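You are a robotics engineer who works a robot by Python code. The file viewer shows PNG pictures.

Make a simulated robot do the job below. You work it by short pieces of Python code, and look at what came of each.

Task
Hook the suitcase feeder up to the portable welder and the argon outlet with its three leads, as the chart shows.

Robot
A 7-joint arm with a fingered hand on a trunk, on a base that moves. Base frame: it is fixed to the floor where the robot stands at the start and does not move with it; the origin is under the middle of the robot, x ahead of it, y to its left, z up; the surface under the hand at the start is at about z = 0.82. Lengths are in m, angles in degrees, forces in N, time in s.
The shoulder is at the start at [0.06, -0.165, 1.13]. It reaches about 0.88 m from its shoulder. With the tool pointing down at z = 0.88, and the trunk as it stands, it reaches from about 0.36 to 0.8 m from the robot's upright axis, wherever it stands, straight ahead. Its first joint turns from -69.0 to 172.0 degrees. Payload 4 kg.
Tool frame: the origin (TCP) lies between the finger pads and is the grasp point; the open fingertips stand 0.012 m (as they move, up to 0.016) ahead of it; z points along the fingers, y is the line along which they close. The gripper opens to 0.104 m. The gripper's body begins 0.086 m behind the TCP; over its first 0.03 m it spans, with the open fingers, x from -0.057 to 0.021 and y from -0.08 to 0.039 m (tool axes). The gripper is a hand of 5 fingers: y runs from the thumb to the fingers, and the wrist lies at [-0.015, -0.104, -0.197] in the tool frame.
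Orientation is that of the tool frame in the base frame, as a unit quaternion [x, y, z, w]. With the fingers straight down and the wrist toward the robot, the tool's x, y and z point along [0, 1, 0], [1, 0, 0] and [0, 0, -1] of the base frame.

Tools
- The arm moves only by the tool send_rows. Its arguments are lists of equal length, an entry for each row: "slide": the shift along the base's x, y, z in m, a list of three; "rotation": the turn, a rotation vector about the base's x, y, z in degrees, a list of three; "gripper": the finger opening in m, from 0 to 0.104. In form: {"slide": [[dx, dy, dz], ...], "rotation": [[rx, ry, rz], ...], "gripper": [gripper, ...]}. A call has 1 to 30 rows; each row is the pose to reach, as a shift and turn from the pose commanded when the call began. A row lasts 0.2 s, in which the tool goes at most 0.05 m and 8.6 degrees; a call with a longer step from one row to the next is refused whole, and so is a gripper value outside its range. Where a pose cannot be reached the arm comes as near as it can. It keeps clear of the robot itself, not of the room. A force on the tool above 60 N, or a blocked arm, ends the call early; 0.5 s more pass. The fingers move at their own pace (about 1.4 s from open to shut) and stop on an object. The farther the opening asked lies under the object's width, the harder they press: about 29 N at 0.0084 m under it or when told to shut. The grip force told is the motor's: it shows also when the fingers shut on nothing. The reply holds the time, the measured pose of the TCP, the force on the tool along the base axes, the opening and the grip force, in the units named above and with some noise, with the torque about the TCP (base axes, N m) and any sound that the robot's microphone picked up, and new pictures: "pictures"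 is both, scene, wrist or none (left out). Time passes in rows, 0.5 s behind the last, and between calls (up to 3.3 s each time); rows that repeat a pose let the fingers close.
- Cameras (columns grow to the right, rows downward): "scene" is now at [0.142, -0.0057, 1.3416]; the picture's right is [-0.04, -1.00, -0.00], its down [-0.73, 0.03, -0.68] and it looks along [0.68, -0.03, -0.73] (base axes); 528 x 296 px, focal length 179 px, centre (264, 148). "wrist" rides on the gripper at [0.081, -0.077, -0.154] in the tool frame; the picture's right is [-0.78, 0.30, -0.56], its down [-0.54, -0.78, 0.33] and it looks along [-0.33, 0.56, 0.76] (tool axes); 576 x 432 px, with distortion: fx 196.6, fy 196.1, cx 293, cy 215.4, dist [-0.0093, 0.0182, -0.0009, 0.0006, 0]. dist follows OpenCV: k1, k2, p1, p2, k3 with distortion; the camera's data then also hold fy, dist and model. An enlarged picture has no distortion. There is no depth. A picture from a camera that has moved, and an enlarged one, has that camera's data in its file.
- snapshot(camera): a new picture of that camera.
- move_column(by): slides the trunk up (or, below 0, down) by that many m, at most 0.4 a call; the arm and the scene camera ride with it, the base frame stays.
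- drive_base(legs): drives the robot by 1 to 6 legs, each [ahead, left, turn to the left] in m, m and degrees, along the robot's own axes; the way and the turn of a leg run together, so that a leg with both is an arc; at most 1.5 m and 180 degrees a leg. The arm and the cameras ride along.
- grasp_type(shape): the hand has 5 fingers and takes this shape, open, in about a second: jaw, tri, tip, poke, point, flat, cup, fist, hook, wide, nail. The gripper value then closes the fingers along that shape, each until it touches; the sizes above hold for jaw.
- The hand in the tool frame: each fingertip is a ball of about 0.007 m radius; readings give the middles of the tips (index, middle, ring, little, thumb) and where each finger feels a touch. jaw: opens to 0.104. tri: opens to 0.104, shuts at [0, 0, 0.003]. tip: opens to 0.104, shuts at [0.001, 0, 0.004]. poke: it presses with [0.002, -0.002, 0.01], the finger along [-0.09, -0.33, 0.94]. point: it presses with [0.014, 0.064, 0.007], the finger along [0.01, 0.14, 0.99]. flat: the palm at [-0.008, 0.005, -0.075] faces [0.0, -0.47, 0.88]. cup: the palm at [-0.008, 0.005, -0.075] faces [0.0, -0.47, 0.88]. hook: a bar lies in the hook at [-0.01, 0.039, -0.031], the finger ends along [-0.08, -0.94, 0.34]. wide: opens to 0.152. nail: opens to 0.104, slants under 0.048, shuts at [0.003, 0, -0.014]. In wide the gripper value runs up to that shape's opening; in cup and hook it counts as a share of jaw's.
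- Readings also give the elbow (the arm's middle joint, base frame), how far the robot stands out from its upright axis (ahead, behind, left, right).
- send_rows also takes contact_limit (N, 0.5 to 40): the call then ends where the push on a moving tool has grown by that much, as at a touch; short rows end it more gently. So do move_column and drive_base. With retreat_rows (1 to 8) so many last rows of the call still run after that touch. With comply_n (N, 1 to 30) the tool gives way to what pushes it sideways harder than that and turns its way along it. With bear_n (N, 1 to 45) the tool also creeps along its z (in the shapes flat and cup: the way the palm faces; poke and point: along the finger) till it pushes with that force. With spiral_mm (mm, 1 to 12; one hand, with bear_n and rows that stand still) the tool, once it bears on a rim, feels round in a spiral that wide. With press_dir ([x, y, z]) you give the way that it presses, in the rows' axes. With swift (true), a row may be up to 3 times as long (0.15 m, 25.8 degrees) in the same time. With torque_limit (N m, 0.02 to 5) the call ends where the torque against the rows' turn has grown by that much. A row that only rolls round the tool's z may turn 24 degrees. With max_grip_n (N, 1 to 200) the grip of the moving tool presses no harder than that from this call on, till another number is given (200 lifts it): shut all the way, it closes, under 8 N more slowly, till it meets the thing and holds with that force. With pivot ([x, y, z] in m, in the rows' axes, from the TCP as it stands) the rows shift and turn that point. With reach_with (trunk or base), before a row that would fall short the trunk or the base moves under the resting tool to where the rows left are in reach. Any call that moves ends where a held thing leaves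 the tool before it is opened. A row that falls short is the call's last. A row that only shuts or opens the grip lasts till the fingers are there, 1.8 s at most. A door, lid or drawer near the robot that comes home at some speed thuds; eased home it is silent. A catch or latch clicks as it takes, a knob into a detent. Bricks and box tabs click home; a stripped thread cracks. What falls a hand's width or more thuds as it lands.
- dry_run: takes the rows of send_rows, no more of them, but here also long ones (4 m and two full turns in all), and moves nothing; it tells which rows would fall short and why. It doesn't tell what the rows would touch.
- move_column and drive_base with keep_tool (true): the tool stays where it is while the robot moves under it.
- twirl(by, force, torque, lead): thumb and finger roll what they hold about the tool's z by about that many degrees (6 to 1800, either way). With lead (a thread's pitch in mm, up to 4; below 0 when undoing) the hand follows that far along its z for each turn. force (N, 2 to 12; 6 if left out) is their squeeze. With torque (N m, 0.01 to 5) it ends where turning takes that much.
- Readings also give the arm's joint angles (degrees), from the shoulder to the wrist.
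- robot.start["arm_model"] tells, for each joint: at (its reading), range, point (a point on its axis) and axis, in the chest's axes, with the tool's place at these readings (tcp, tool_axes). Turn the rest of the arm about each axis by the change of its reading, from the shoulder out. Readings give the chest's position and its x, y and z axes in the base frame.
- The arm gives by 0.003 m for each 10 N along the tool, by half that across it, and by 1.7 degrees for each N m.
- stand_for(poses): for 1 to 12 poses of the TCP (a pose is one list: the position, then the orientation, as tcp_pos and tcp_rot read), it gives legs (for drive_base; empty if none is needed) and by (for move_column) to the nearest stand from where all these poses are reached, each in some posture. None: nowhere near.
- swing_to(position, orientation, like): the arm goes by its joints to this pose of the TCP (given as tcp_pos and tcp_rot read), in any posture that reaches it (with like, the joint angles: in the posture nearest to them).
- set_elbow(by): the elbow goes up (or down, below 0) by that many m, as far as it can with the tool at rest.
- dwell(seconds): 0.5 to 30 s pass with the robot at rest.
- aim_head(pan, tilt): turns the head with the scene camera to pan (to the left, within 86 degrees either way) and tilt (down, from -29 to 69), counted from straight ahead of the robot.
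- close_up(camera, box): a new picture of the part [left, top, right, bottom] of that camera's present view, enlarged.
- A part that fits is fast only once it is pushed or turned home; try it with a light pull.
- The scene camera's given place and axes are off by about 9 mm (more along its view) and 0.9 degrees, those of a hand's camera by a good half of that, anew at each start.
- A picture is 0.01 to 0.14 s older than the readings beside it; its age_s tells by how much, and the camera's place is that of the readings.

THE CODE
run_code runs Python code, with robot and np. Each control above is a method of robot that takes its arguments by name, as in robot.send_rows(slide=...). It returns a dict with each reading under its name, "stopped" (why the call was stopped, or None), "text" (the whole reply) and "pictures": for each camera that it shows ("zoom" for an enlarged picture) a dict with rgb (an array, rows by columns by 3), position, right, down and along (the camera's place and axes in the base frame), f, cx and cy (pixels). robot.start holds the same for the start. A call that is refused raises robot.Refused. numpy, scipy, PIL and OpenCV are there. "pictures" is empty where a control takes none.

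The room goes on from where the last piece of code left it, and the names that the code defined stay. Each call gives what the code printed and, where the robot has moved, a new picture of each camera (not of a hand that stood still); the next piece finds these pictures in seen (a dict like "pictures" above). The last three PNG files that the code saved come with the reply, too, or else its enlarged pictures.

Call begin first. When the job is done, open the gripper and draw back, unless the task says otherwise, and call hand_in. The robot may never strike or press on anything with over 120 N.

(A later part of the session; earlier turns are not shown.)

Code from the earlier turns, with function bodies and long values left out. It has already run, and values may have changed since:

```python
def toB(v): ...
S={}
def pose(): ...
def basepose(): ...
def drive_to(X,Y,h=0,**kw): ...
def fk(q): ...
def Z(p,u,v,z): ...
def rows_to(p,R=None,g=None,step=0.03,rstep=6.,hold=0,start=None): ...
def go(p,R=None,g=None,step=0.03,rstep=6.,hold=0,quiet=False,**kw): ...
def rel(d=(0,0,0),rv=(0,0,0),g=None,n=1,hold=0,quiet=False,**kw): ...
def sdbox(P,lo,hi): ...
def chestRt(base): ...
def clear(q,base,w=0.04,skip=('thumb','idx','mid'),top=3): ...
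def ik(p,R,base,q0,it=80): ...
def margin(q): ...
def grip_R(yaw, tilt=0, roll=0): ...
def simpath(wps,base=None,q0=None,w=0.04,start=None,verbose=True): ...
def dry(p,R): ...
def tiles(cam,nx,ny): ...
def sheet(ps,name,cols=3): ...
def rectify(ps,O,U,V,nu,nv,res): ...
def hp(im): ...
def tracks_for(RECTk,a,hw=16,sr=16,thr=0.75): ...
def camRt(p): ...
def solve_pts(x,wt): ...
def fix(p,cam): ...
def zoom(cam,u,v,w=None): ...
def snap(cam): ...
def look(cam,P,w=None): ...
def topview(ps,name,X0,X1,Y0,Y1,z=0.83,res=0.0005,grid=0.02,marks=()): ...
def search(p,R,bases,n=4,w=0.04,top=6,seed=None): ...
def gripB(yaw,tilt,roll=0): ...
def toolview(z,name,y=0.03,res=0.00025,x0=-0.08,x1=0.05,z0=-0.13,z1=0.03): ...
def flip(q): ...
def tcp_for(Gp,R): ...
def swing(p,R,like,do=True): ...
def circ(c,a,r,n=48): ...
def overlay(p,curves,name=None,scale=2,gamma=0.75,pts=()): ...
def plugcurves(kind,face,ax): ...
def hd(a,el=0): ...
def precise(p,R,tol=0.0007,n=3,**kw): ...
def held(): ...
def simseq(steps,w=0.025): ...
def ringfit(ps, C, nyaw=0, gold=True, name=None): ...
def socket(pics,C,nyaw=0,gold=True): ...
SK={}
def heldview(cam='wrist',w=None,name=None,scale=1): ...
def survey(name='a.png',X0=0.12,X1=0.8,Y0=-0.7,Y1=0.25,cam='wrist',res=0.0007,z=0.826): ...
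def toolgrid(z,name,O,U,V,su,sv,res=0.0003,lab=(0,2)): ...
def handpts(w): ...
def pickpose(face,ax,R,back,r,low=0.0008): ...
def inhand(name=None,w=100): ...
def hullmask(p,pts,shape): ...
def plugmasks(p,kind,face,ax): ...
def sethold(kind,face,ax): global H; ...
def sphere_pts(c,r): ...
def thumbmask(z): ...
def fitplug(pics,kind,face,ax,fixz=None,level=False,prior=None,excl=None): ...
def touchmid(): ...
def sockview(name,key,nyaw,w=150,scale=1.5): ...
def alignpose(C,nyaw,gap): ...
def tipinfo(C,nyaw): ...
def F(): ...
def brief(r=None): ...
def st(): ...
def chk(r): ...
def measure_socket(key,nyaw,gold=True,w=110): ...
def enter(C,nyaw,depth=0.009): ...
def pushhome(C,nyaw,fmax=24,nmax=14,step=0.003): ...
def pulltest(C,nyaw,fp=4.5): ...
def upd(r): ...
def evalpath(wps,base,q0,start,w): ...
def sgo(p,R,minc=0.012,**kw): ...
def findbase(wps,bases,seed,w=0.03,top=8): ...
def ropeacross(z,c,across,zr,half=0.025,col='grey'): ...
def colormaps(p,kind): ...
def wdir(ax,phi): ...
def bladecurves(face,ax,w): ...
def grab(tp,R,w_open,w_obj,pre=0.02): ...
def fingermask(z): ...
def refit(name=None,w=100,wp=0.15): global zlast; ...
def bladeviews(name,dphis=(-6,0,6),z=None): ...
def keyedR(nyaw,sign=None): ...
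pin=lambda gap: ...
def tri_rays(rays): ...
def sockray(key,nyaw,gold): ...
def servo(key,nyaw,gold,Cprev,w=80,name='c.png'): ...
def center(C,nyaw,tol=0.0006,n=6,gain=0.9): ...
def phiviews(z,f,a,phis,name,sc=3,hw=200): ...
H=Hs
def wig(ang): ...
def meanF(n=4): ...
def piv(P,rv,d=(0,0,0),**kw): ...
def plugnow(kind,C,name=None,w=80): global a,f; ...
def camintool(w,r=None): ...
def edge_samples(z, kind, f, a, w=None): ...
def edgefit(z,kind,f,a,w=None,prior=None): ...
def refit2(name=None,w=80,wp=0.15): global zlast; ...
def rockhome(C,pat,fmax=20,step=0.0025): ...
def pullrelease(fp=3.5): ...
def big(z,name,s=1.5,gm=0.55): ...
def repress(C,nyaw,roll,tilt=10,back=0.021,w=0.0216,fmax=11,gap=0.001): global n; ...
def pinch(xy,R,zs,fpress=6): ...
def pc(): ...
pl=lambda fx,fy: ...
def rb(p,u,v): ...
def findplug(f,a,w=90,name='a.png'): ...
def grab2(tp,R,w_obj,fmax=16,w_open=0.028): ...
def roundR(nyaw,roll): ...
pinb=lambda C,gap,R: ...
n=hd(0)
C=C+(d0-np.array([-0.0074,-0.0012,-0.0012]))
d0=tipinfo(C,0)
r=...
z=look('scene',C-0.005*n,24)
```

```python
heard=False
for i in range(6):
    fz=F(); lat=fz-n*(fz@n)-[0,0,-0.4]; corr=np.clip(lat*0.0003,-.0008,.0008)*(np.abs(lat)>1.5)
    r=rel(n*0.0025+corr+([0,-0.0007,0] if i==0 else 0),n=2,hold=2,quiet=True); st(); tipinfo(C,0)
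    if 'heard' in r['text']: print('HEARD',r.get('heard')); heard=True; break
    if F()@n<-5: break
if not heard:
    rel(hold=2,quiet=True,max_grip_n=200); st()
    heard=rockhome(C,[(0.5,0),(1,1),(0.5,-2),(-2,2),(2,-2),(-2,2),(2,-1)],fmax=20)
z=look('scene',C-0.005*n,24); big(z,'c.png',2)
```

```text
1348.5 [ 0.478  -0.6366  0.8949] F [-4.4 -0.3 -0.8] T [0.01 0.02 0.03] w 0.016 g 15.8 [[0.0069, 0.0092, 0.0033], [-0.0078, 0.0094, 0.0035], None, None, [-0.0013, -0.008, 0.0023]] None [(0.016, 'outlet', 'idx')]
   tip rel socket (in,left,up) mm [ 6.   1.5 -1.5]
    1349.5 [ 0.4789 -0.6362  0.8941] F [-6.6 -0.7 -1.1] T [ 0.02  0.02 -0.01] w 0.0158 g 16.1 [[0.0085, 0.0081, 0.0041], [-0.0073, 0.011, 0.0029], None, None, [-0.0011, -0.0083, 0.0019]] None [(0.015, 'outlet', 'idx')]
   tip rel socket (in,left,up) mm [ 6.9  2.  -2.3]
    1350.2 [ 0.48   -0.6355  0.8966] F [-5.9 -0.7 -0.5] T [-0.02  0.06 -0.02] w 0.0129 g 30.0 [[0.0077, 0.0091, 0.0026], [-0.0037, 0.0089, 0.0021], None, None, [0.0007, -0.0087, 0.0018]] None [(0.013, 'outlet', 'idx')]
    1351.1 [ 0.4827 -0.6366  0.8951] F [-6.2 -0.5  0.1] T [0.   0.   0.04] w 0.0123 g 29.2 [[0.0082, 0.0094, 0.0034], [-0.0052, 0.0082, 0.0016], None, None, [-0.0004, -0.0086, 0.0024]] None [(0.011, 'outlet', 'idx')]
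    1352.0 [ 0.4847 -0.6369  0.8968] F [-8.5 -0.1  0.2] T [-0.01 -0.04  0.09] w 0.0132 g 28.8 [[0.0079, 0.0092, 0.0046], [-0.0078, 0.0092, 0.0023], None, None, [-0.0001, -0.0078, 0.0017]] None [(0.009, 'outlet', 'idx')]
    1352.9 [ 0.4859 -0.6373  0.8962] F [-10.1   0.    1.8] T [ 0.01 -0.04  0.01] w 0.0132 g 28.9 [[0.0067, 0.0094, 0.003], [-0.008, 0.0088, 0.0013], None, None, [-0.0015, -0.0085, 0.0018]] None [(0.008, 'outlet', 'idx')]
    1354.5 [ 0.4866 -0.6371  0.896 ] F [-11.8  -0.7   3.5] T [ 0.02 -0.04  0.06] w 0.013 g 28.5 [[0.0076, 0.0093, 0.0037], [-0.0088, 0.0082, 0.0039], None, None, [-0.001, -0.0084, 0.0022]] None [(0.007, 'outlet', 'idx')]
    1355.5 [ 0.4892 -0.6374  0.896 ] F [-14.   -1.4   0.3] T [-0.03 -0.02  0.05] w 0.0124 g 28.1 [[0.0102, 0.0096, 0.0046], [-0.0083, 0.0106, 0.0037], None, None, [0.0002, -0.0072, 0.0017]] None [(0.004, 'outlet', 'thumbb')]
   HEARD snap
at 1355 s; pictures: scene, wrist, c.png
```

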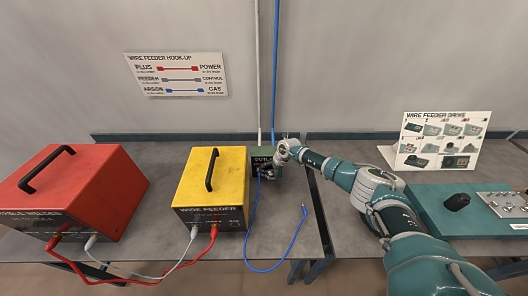

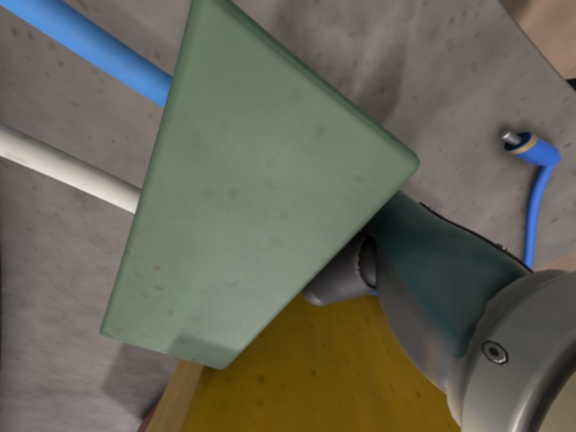

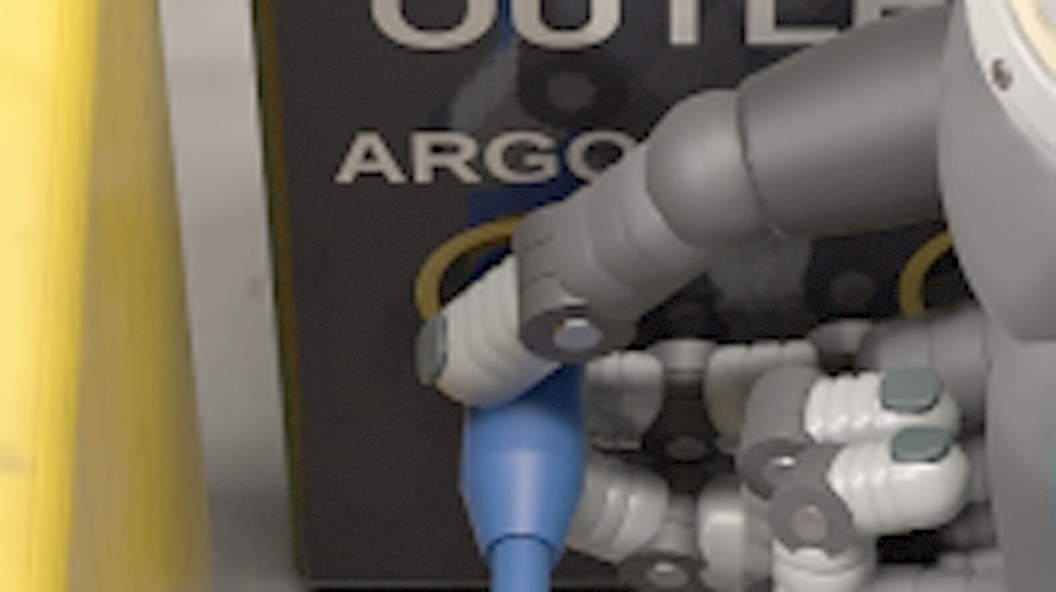

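```python
def testrelease(g=0.034):
    x0=pose()[0]@n
    for i in range(7):
        r=rel(-n*0.0028,n=2,hold=2,quiet=True); print('pull',round(F()@n,1),pose()[0],r.get('heard'))
        if F()@n>3 or x0-pose()[0]@n>0.006: break
    for i in range(8):
        r=rel(n*0.0028,n=2,hold=2,quiet=True); print('push',round(F()@n,1),pose()[0],r.get('heard'))
        if F()@n<-9: break
    for i in range(4):
        r=rel(-n*0.002,n=2,hold=2,quiet=True); print('ease',round(F()@n,1),pose()[0],r.get('heard'))
        if F()@n>-5: break
    rel(g=g,hold=1,quiet=True); st()
testrelease()
p,R=pose(); sgo(p-R.apply([0,0,0.032])-n*0.004,R,step=0.008,minc=-0.002,contact_limit=4)
p,R=pose(); sgo(p-n*0.052,R,step=0.015,minc=0.003,hold=2); upd(robot.dwell(seconds=0.5))
z=look('wrist',C-0.006*n,50); big(z,'a.png'); print(toB(z['position']))
z=look('scene',C-0.005*n,24); big(z,'c.png',2)
```

```text
pull -6.6 [ 0.4891 -0.6372  0.8972] None
pull -2.4 [ 0.4872 -0.6367  0.8984] None
pull 2.5 [ 0.4884 -0.6367  0.899 ] None
pull 3.5 [ 0.4864 -0.6367  0.8999] None
push 2.1 [ 0.4862 -0.638   0.8985] None
push -2.6 [ 0.4878 -0.6372  0.8989] None
push -7.0 [ 0.4893 -0.6377  0.8965] None
push -8.9 [ 0.4903 -0.6373  0.8965] None
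push -10.6 [ 0.4936 -0.6383  0.8964] None
ease -8.6 [ 0.4915 -0.637   0.8974] None
ease -5.7 [ 0.4933 -0.6369  0.8981] None
ease -7.0 [ 0.4887 -0.6359  0.8976] None
ease -3.5 [ 0.4878 -0.6357  0.8976] None
    1371.9 [ 0.4884 -0.6356  0.8978] F [ 0.9 -0.7 -0.5] T [-0.01 -0.01  0.  ] w 0.0321 g 0.0 None None [(0.004, 'outlet', 'idx')]
    1373.6 [ 0.4812 -0.6646  0.9152] F [0.3 0.4 0.2] T [0.01 0.05 0.  ] w 0.0321 g 0.0 None None [(0.011, 'outlet', 'idx')]
    1374.9 [ 0.4285 -0.6643  0.9154] F [-0.2  0.1  0.2] T [-0.04  0.01 -0.01] w 0.0321 g 0.0 None None [(0.056, 'feeder', 'thumb')]
[ 0.4874 -0.7648  1.0549]
at 1375 s; pictures: scene, wrist, a.png, c.png
```

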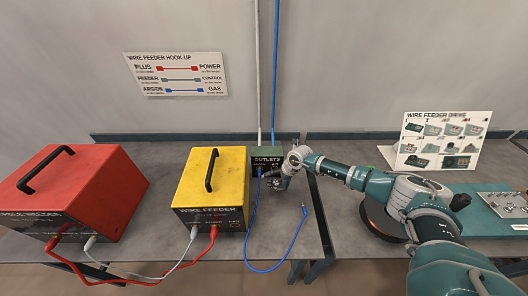

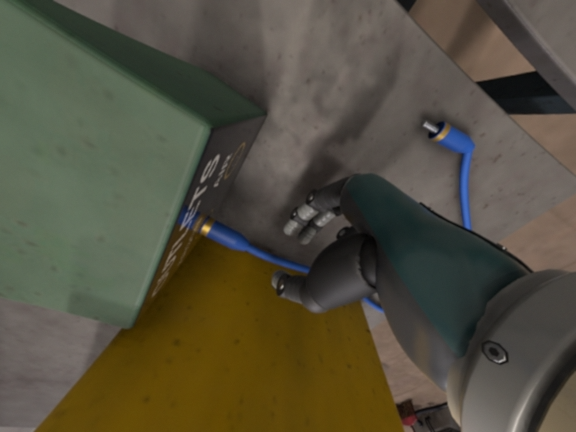

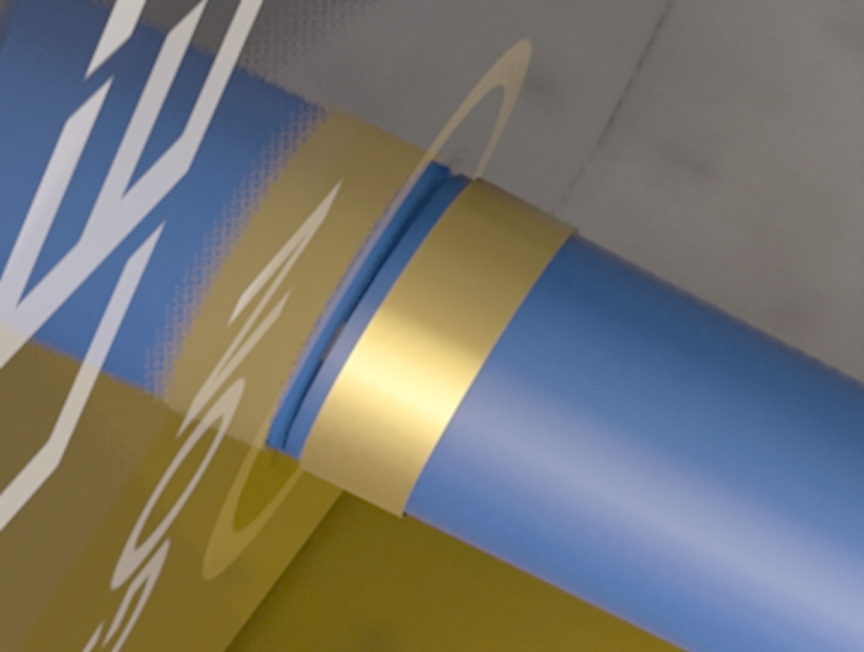

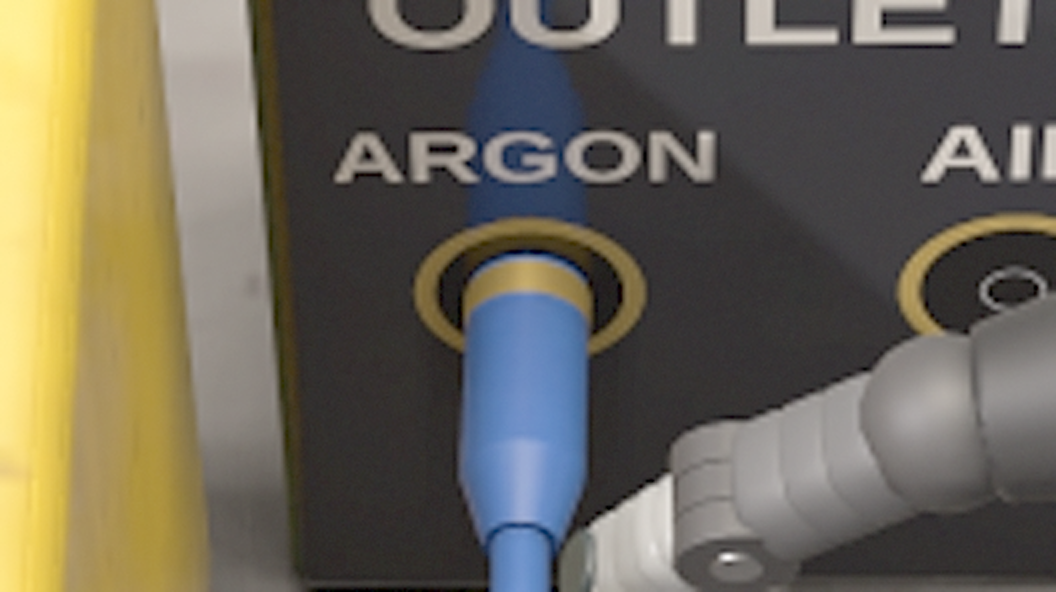

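```python
z=look('scene',[0.32,-0.815,0.828],45)
fB,aB=fitplug([z],'blue',np.array([0.345,-0.81,0.828]),hd(20),fixz=0.828,level=True); overlay(z,plugcurves('blue',fB,aB),'a.png',1.5)
hdg=np.degrees(np.arctan2(aB[1],aB[0])); Rp=grip_R(hdg,7,0); tp=pickpose(fB,aB,Rp,0.020,0.009,0.001)
CG=np.array(SK['GAS']); nG=hd(1.2); Ri=grip_R(1.2,8,60)
wps=[(tp+[0,0,0.05],Rp),(tp,Rp),(tp+[-0.03,0.02,0.06],Rp),([0.14,-0.66,0.90],grip_R(8,8,35)),(CG-nG*0.10,Ri),(CG-nG*0.02,Ri)]
bases=[[X,Y,h,z] for X in (-0.42,-0.36,-0.3) for Y in (-0.62,-0.56) for h in (-10,0,10) for z in (1.25,1.35)]
findbase(wps,bases,[65,30,-100,70,-120,80,-35],w=0.026,top=8); print(S['joint angles'],basepose())
```

```text
fit face [ 0.3527 -0.8256  0.828 ] heading 7.8 elev 0.0 loss 4.89
tip heights [0.0106 0.0085 0.0111]
31 [-0.36, -0.62, 10, 1.35] (0.001, 'feeder', 'idx') [  69.   28. -103.   47. -126.   75.  -49.] [  58.   34.  -87.   76. -102.   48.  -35.]
28 [-0.36, -0.56, 0, 1.25] (0.001, 'feeder', 'idx') [  79.   26. -102.   53. -125.   81.  -58.] [ 66.  33. -83.  83. -98.  60. -38.]
28 [-0.36, -0.56, 10, 1.25] (0.001, 'feeder', 'idx') [  79.   42. -102.   64. -125.   82.  -53.] [ 67.  47. -87.  91. -96.  55. -35.]
32 [-0.36, -0.56, 10, 1.35] (0.001, 'feeder', 'idx') [  68.   33. -103.   48. -126.   71.  -52.] [ 59.  41. -89.  79. -97.  46. -41.]
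30 [-0.3, -0.62, 0, 1.35] (0.001, 'feeder', 'idx') [  70.   23. -105.   60. -130.   80.  -43.] [  57.   27.  -89.   83. -111.   51.  -28.]
30 [-0.3, -0.62, 10, 1.35] (0.001, 'feeder', 'idx') [  69.   37. -105.   69. -129.   81.  -38.] [  58.   39.  -91.   90. -111.   46.  -21.]
31 [-0.3, -0.56, -10, 1.35] (0.001, 'feeder', 'idx') [  70.   14. -106.   50. -131.   75.  -52.] [  57.   22.  -88.   79. -106.   53.  -40.]
32 [-0.3, -0.56, 0, 1.35] (0.001, 'feeder', 'idx') [  70.   29. -106.   61. -131.   76.  -46.] [  58.   35.  -91.   86. -106.   48.  -34.]
[53.6, 43.4, -75.9, 81.0, -100.7, 55.0, -42.4] (np.float64(-0.16376586850135666), np.float64(-0.6602810161696279), np.float64(9.718478995808244), np.float64(1.3479))
at 1375 s; pictures: a.png
```

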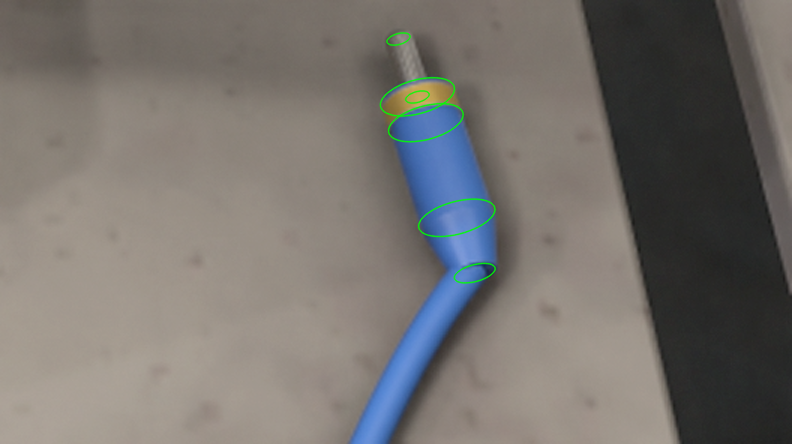

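```python
simseq([('go',[0.37,-0.73,0.96],grip_R(0,8,45)),('go',tp+[0,0,0.10],Rp),('keep',[-0.33,-0.56,5,1.35]),('go',tp+[0,0,0.035],Rp)])
sgo([0.37,-0.73,0.96],grip_R(0,8,45),g=0.028); sgo(tp+[0,0,0.10],Rp)
r=drive_to(-0.33,-0.56,5,keep_tool=True); chk(r); print(basepose())
upd(robot.aim_head(pan=-5,tilt=45))
sgo(tp+[0,0,0.03],Rp,hold=1); upd(robot.dwell(seconds=0.5))
fB,aB=findplug(fB,aB); hdg=np.degrees(np.arctan2(aB[1],aB[0])); Rp=grip_R(hdg,7,0); tp=pickpose(fB,aB,Rp,0.020,0.009,0.001); print(tp)
```

```text
[ 0.37 -0.73  0.96] err 0.0000 margin 42 worst (0.072, 'feeder', 'thumb') q [  59.   55.  -80.  102. -112.   68.  -27.] [(0.119, 'feeder', 'thumb'), (0.123, 'outlet', 'idx')]
[ 0.3325 -0.8284  0.9326] err 0.0000 margin 13 worst (0.115, 'feeder', 'wrist') q [  64.   48.  -97.  106. -135.  102.  -21.] [(0.115, 'feeder', 'wrist'), (0.137, 'bench', 'ring')]
keep [-0.33 -0.56  5.    1.35] tcp [ 0.3324 -0.8285  0.9327] err 0.0002 margin 13 worst (0.115, 'feeder', 'wrist') q [  70.   36.  -95.   63. -134.   82.  -52.]
[ 0.3325 -0.8284  0.8676] err 0.0000 margin 29 worst (0.072, 'bench', 'ring') q [  64.   30.  -96.   52. -135.   75.  -52.] [(0.072, 'bench', 'ring'), (0.093, 'feeder', 'wrist')]
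    1376.8 [ 0.3725 -0.7302  0.9582] F [-0.5 -0.  -0.7] T [ 0.02 -0.01 -0.02] w 0.0264 g 0.0 None None [(0.119, 'outlet', 'idx')]
    1378.7 [ 0.3316 -0.8265  0.9351] F [-0.3  0.1  0.5] T [ 0.02  0.01 -0.04] w 0.0274 g 0.1 None None [(0.117, 'feeder', 'wrist')]
    1384.2 [ 0.3319 -0.8262  0.9351] F [ 0.3 -0.  -0.2] T [-0.02  0.01 -0.02] w 0.0274 g 0.0 None None [(0.117, 'feeder', 'wrist')]
(np.float64(-0.32864341513421474), np.float64(-0.560584503611115), np.float64(4.952239062015803), np.float64(1.3486))
    1386.3 [ 0.3341 -0.8262  0.8631] F [-0.5 -0.7 -0.4] T [0.01 0.02 0.01] w 0.0274 g 0.1 None None [(0.072, 'bench', 'ring')]
fit face [ 0.3525 -0.8258  0.828 ] heading 8.5 elev 0.0 loss 7.69
tip heights [0.0106 0.0085 0.0111]
[ 0.3323 -0.8288  0.8326]
at 1387 s; pictures: scene, wrist, a.png
```

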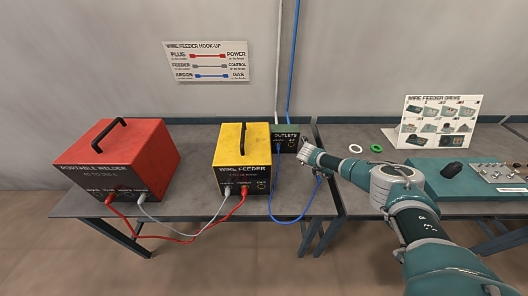

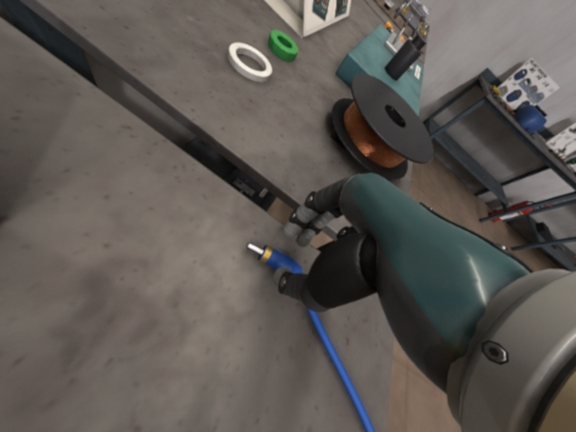

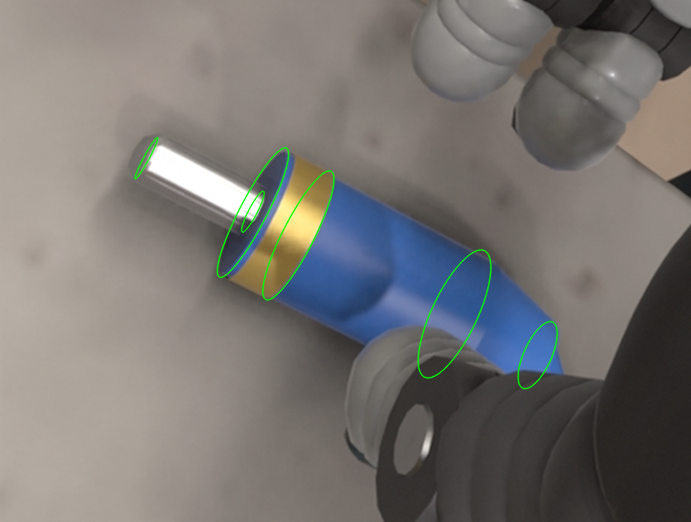

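```python
grab2(tp,Rp,0.018)
sethold('blue',fB,aB); H['face'][1]=0; H['ax']=np.array([np.cos(np.radians(7)),0,np.sin(np.radians(7))])
rel([0,0.005,0.025],n=4,hold=1,quiet=True); st(); print(S['fingertips'])
refit('a.png',w=80)
```

```text
t 1389.2 | p [ 0.332  -0.8299  0.8462] x [0.982 0.146 0.122] z [ 0.12   0.026 -0.992] | q [  62   30  -95   50 -136   72  -52] base [-0.329 -0.56   4.978  1.349]
  F [-0.2 -0.2  0.9] T [-0.    0.04 -0.01] w 0.0274 g 0.0
    1391.7 [ 0.3325 -0.829   0.8335] F [ 0.3 -1.1  2.2] T [-0.03  0.03 -0.01] w 0.0262 g 0.1 [None, [-0.013, 0.0179, 0.0111], None, None, None] None [(0.042, 'bench', 'ring')]
    1392.8 [ 0.3322 -0.829   0.833 ] F [ 0.3 -0.9  3. ] T [-0.07 -0.02 -0.02] w 0.0165 g 3.8 [[0.0078, 0.0092, 0.0038], [-0.011, 0.011, 0.0077], None, None, [0.0006, -0.0091, 0.0042]] None [(0.042, 'bench', 'ring')]
    1394.1 [ 0.332  -0.8273  0.8321] F [ 0.4 -0.6  1.6] T [-0.   -0.01 -0.01] w 0.0152 g 15.9 [[0.0089, 0.0094, 0.0038], [-0.0101, 0.0105, 0.0037], None, None, [-0.0002, -0.0083, 0.0025]] None [(0.042, 'bench', 'ring')]
    1395.3 [ 0.3319 -0.8228  0.8565] F [1.  0.1 0. ] T [ 0.02  0.03 -0.01] w 0.0151 g 16.0 [[0.0095, 0.0086, 0.004], [-0.0093, 0.0096, 0.0015], None, None, [0.0, -0.0093, 0.0035]] None [(0.066, 'bench', 'ring')]
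[[0.0094, 0.0133, 0.0032], [-0.0093, 0.0139, 0.0033], [-0.0251, -0.0044, -0.0659], [-0.037, -0.0058, -0.0718], [0.0, -0.0143, 0.0022]]
fit face [ 0.353  -0.8199  0.8529] heading 10.6 elev -1.8 loss 6.71
   in hand [0.0207 0.0003 0.0061] [ 0.9879 -0.0369  0.1506] off touch mid [ 0.0001  0.0011 -0.0001]
at 1395 s; pictures: scene, wrist, a.png
```

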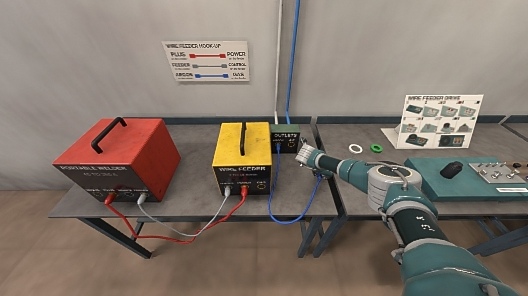

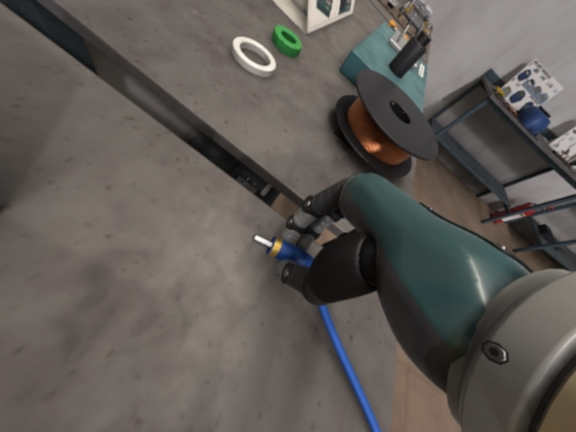

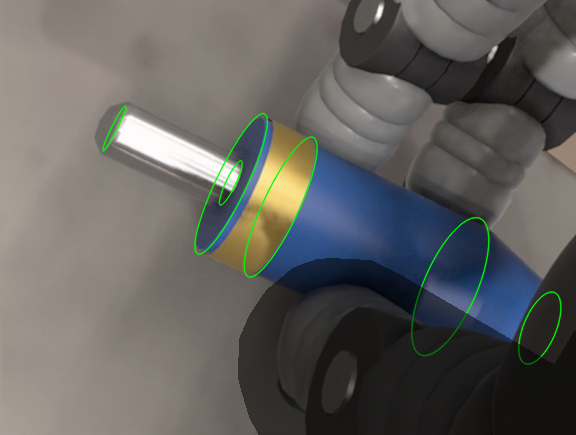

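```python
n=hd(1.2); Rr=roundR(1.2,62); C=CG.copy()
sgo([0.27,-0.78,0.895],grip_R(8,7,10),step=0.015,rstep=4)
sgo([0.15,-0.66,0.90],grip_R(5,8,40),step=0.018,rstep=4)
sgo(pinb(C,0.055,Rr),Rr,hold=1,step=0.018,rstep=4); o,d=sockray('GAS',1.2,True)
C=o+d*((CG-o)@d); SK['cur']=C
refit('a.png',w=80); Rr=roundR(1.2,62)
precise(pinb(C,0.005,Rr),Rr,tol=0.001,n=2,step=0.012,contact_limit=3); tipinfo(C,1.2)
z=look('scene',C-0.005*n,24); big(z,'c.png',2)
```

```text
1396.9 [ 0.2691 -0.7818  0.8946] F [-0.3 -0.2 -0.7] T [-0.01 -0.01  0.05] w 0.0151 g 16.0 [[0.0091, 0.0088, 0.0041], [-0.0085, 0.0091, 0.0012], None, None, [-0.0002, -0.0091, 0.0019]] None [(0.095, 'feeder', 'wrist')]
    1400.1 [ 0.1502 -0.6565  0.8999] F [-0.2  0.3  0.7] T [ 0.04 -0.01 -0.02] w 0.0151 g 16.2 [[0.0083, 0.0085, 0.0055], [-0.0092, 0.0084, 0.0017], None, None, [0.0002, -0.0086, 0.0028]] None [(0.077, 'bench', 'mid2')]
    1402.0 [ 0.1498 -0.5495  0.8977] F [-0.  -0.9 -0.7] T [-0.03 -0.01 -0.01] w 0.0145 g 16.1 [[0.0075, 0.0081, 0.0049], [-0.0099, 0.0089, 0.0021], None, None, [-0.0004, -0.0092, 0.0025]] None [(0.036, 'cables', 'thumb')]
ring GAS score 0.93 r 0.016 on plane [-0.1  5.  -3.8] nearest on ray [-1.3  1.4  0.8]
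fit face [ 0.1694 -0.5448  0.8958] heading 2.7 elev -1.0 loss 13.14
   in hand [ 0.0188 -0.0005  0.0078] [ 0.9825 -0.0335  0.1834] off touch mid [-0.0001 -0.0002  0.0004]
t 1405.7 | p [ 0.1993 -0.5496  0.8944] x [ 0.985 -0.16   0.062] z [ 0.171  0.867 -0.468] | q [  48   41  -78   91 -112   51  -31] base [-0.331 -0.561  4.978  1.348]
  F [ 1.1  0.3 -0.4] T [ 0.01  0.01 -0.02] w 0.0145 g 16.2
  >> touch: [[0.0072, 0.0092, 0.0055], [-0.0088, 0.0085, 0.0017], -, -, [0.0004, -0.0091, 0.0031]]
   tip rel socket (in,left,up) mm [-4.7 -0.8 -2.1]
at 1406 s; pictures: scene, wrist, a.png, c.png
```

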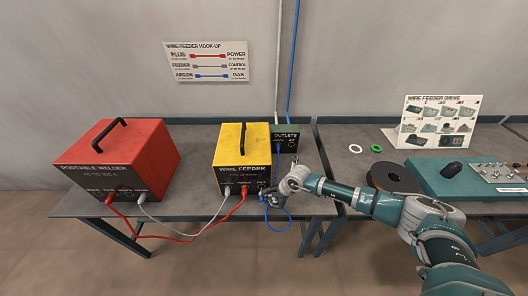

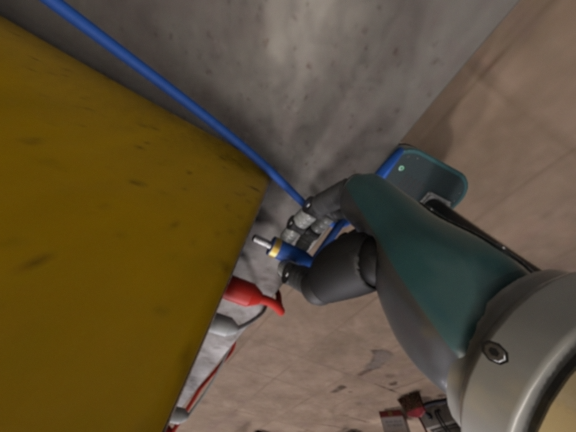

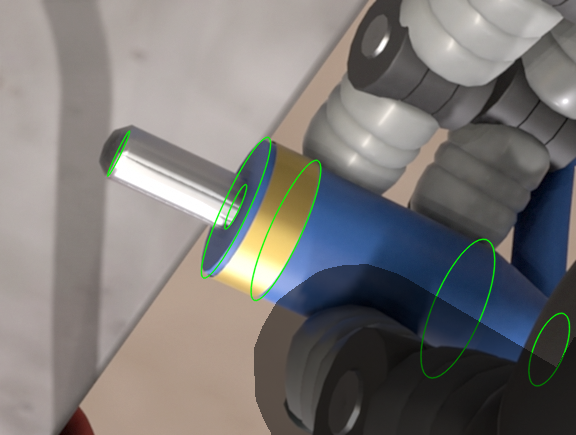

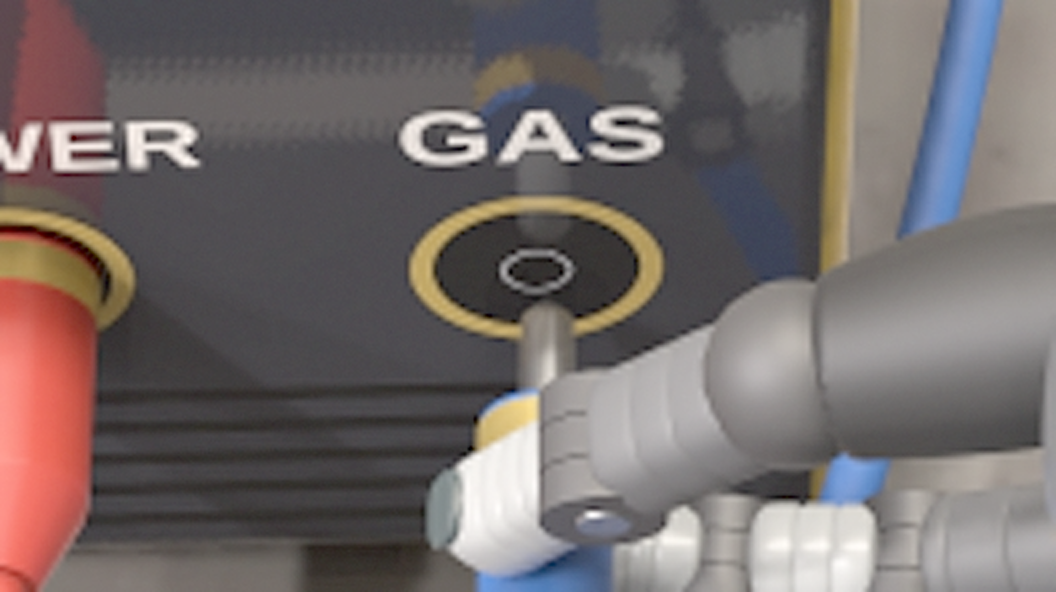

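```python
d0=tipinfo(C,1.2); C=C+(d0[0]+0.0062)*n+(d0[1]+0.0012)*hd(91.2)+[0,0,d0[2]]; SK['cur']=C
rel(n*0.004+[0,0.0014,0.0003],n=5,hold=2,quiet=True); st(); tipinfo(C,1.2)
z=look('scene',C-0.005*n,24); big(z,'c.png',2)
```

```text
tip rel socket (in,left,up) mm [-4.7 -0.8 -2.1]
    1407.3 [ 0.2041 -0.5483  0.8958] F [ 0.2 -0.2 -0.1] T [ 0.03  0.02 -0.04] w 0.0145 g 15.8 [[0.0078, 0.0089, 0.005], [-0.0091, 0.0086, 0.0015], None, None, [-0.0007, -0.0095, 0.0032]] None [(0.025, 'feeder', 'idx')]
   tip rel socket (in,left,up) mm [-1.4  0.1  1.4]
at 1407 s; pictures: scene, wrist, c.png
```

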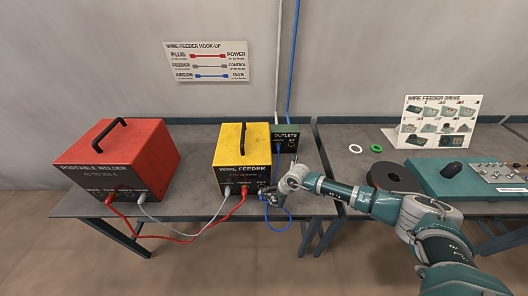

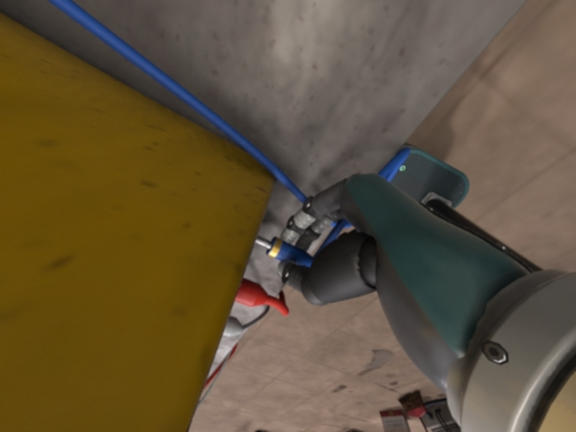

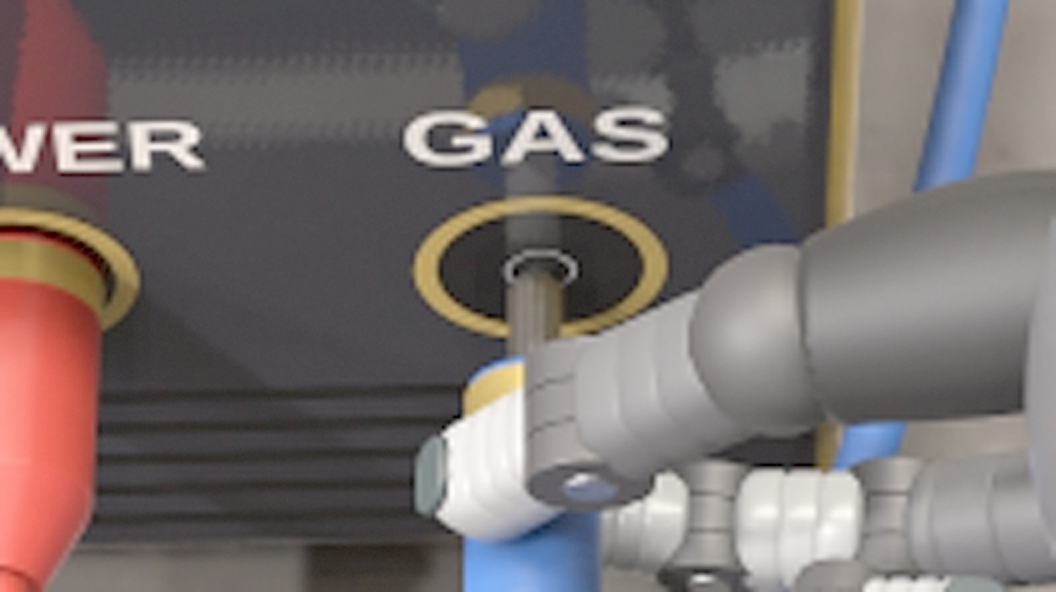

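```python
r=rel(n*0.003+[0,-0.0005,-0.0008],n=4,hold=1,contact_limit=3.5,quiet=True); st(); tipinfo(C,1.2)
r=rel(n*0.006,n=6,hold=2,contact_limit=4,quiet=True); st(); d=tipinfo(C,1.2)
z=look('scene',C-0.005*n,24); big(z,'a.png',2)
heard=False
if d[0]>0.004:
    for i in range(6):
        fz=F(); lat=fz-n*(fz@n)-[0,0,-0.4]; corr=np.clip(lat*0.0003,-.0008,.0008)*(np.abs(lat)>1.5)
        r=rel(n*0.0025+corr,n=2,hold=2,quiet=True); st(); tipinfo(C,1.2)
        if 'heard' in r['text']: print('HEARD',r.get('heard')); heard=True; break
        if F()@n<-5: break
    if not heard:
        rel(hold=2,quiet=True,max_grip_n=200); st()
        heard=rockhome(C,[(0.5,0),(1,1),(0.5,-2),(-2,2),(2,-2),(-2,2),(2,-1)],fmax=20)
    z=look('scene',C-0.005*n,24); big(z,'c.png',2)
```

```text
1408.5 [ 0.2074 -0.5478  0.8941] F [-0.6 -0.3  0.1] T [-0.01 -0.04  0.  ] w 0.0145 g 15.9 [[0.0079, 0.0084, 0.0055], [-0.0086, 0.0093, 0.002], None, None, [-0.0008, -0.0089, 0.0031]] None [(0.021, 'feeder', 'idx')]
   tip rel socket (in,left,up) mm [ 2.   0.6 -0.3]
t 1410.8 | p [ 0.2107 -0.5484  0.8937] x [ 0.986 -0.155  0.061] z [ 0.165  0.868 -0.468] | q [  49   40  -77   88 -110   51  -33] base [-0.332 -0.561  4.978  1.347]
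  F [-4.4  0.2 -0.2] T [-0.   -0.03  0.06] w 0.0137 g 16.4
  >> touch: [[0.008, 0.0083, 0.0038], [-0.0089, 0.0104, 0.0028], -, -, [-0.0011, -0.0086, 0.0032]]
  >> stopped in row 8: the force on the tool changed by as much as was asked; the commanded pose now lies on the row's line, as far along as the tool got
    1410.8 [ 0.2107 -0.5484  0.8937] F [-4.4  0.2 -0.2] T [-0.   -0.03  0.06] w 0.0137 g 16.4 [[0.008, 0.0083, 0.0038], [-0.0089, 0.0104, 0.0028], None, None, [-0.0011, -0.0086, 0.0032]] stopped in row 8: the force on the tool changed by as much as was asked; the commanded pose now lies on the row's line, as far along as the tool got [(0.017, 'feeder', 'idx')]
   tip rel socket (in,left,up) mm [ 5.3  0.  -0.8]
    1411.8 [ 0.2112 -0.5491  0.8938] F [-6.2 -0.1  0.3] T [-0.03 -0.04  0.04] w 0.0138 g 16.3 [[0.0079, 0.0074, 0.0039], [-0.009, 0.0099, 0.0036], None, None, [-0.0005, -0.009, 0.0032]] None [(0.016, 'feeder', 'idx')]
   tip rel socket (in,left,up) mm [ 5.7 -0.7 -0.8]
    1412.9 [ 0.2141 -0.549   0.8957] F [-4.9 -0.3  2. ] T [ 0.04 -0.07  0.02] w 0.0114 g 27.8 [[0.009, 0.006, 0.0043], [-0.0153, 0.0092, 0.003], None, None, [-0.003, -0.0102, 0.003]] None [(0.012, 'feeder', 'idx')]
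    1414.1 [ 0.2147 -0.5493  0.8944] F [-4.9 -3.1 -0.2] T [-0.    0.05 -0.05] w 0.0096 g 19.5 [[0.0087, 0.007, 0.005], [-0.0093, 0.0098, 0.0041], None, None, [-0.004, -0.0087, 0.0037]] None [(0.013, 'feeder', 'idx')]
    1415.0 [ 0.2171 -0.549   0.8928] F [-7.8 -2.3 -0.1] T [-0.01  0.07  0.  ] w 0.0092 g 19.0 [[0.0081, 0.0065, 0.0047], [-0.0076, 0.0102, 0.0044], None, None, [-0.0047, -0.0085, 0.0032]] None [(0.012, 'feeder', 'idx')]
    1416.0 [ 0.217  -0.5499  0.8935] F [-11.7  -2.8  -1.1] T [0.01 0.02 0.02] w 0.0096 g 20.0 [[0.0075, 0.007, 0.005], [-0.0085, 0.0106, 0.0035], None, None, [-0.0057, -0.0091, 0.0025]] None [(0.012, 'feeder', 'idx')]
    1416.9 [ 0.2187 -0.5508  0.893 ] F [-12.8  -1.4   0.2] T [ 0.02  0.06 -0.01] w 0.0095 g 19.4 [[0.0078, 0.0075, 0.0044], [-0.0093, 0.01, 0.0047], None, None, [-0.0048, -0.0091, 0.0032]] None [(0.011, 'feeder', 'idx')]
    1418.0 [ 0.2218 -0.5514  0.8956] F [-10.3  -1.2   2.5] T [-0.01  0.07  0.02] w 0.0092 g 18.0 [[0.0067, 0.0069, 0.0046], [-0.0096, 0.0094, 0.0036], None, None, [-0.0048, -0.0087, 0.0041]] None [(0.007, 'feeder', 'idx')]
    1419.3 [ 0.2212 -0.5506  0.8949] F [-14.1  -3.1   3.1] T [0.   0.03 0.05] w 0.0096 g 19.5 [[0.007, 0.007, 0.0052], [-0.0085, 0.0094, 0.0031], None, None, [-0.0034, -0.0106, 0.0037]] None [(0.007, 'feeder', 'idx')]
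    1420.3 [ 0.2243 -0.5502  0.8953] F [-16.1  -1.    4. ] T [-0.01  0.04  0.04] w 0.0099 g 20.4 [[0.0062, 0.0072, 0.0041], [-0.0104, 0.0092, 0.0028], None, None, [-0.0049, -0.0094, 0.0029]] None [(0.005, 'feeder', 'idx')]
at 1420 s; pictures: scene, wrist, a.png, c.png
```

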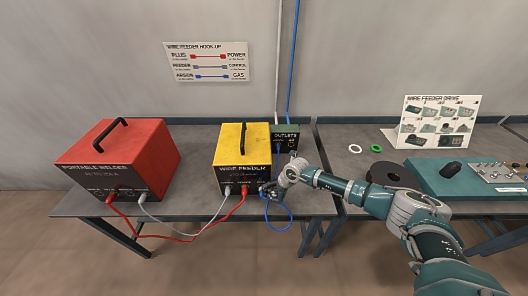

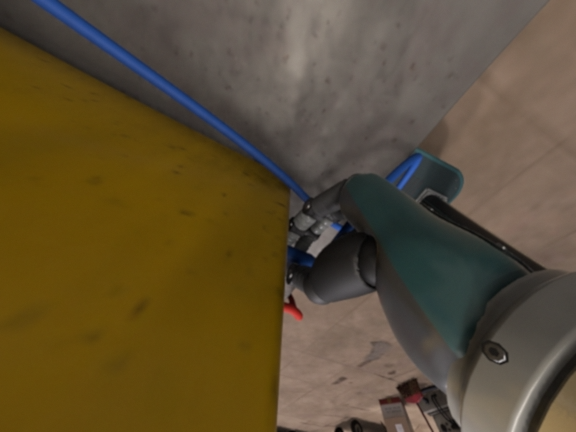

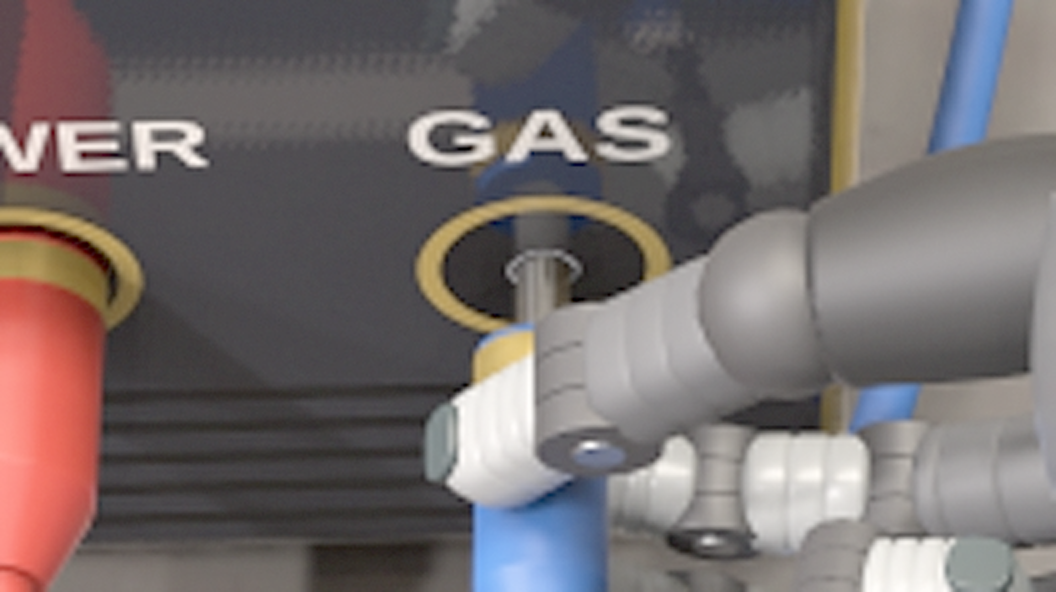

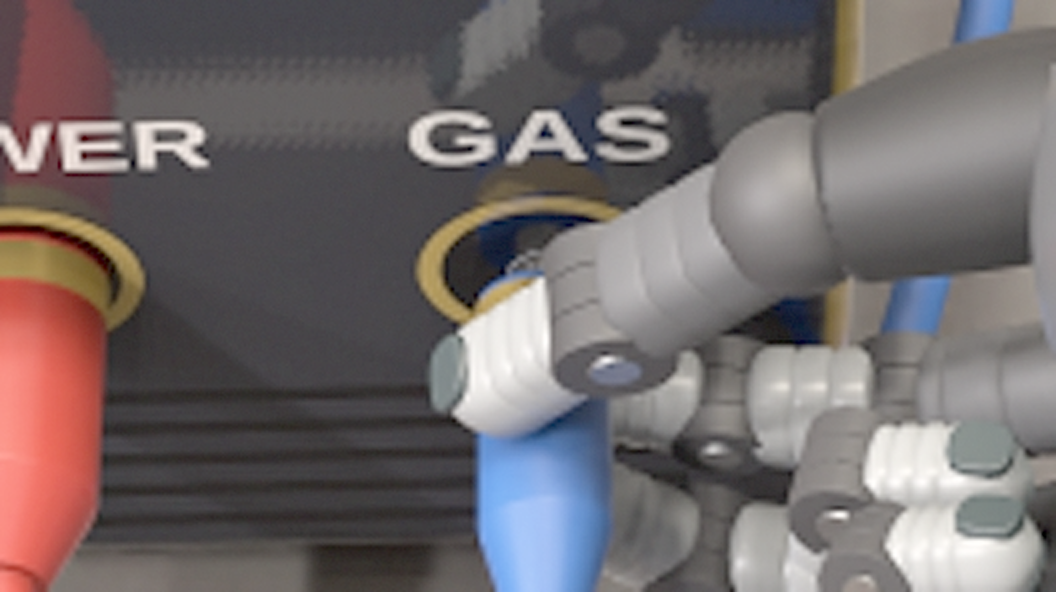

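```python
for i in range(6):
    r=rel(-n*0.003,n=2,hold=2,quiet=True); print(F().round(1),pose()[0])
    if F()@n>-4: break
rel(g=0.032,hold=1,quiet=True); st()
Rg=grip_R(1.2,12,60); face=C-n*0.006; tg=face-0.021*n-Rg.apply([0,0.0005,0.0025])
precise(tg,Rg,step=0.006,rstep=2,contact_limit=3,tol=0.001)
upd(robot.dwell(seconds=0.5))
z=look('wrist',C-0.025*n,80); f,a=fitplug([z],'blue',face,n,excl=[thumbmask(z)|fingermask(z)],prior=lambda f,a:0.3*((f[2]-C[2])/.001)**2+0.02*np.degrees(np.arccos(min(1,a@n)))**2); overlay(z,plugcurves('blue',f,a),'a.png',1.3)
p,R=pose(); print(R.inv().apply(f-0.021*a-p))
z=look('scene',C-0.015*n,24); big(z,'c.png',2)
```

```text
[-12.1  -1.1   2. ] [ 0.224  -0.5503  0.8955]
[-6.7 -1.3  1.3] [ 0.2217 -0.5497  0.8956]
[-2.9 -0.7  1. ] [ 0.2228 -0.5502  0.8967]
    1424.9 [ 0.2233 -0.5501  0.8968] F [-0.7 -0.  -0.1] T [-0.01 -0.02  0.03] w 0.0306 g 0.0 None None [(0.004, 'feeder', 'idx')]
t 1426.7 | p [ 0.2165 -0.547   0.8941] x [ 0.982 -0.159  0.103] z [ 0.189  0.852 -0.488] | q [  50   39  -78   88 -114   52  -30] base [-0.33  -0.56   4.975  1.348]
  F [0.3 0.7 0.4] T [-0.01  0.01 -0.01] w 0.0309 g 0.1
fit face [ 0.2377 -0.5426  0.8925] heading 4.8 elev -5.9 loss 26.71
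[ 0.0001 -0.0019  0.0021]
at 1427 s; pictures: scene, wrist, a.png, c.png
```

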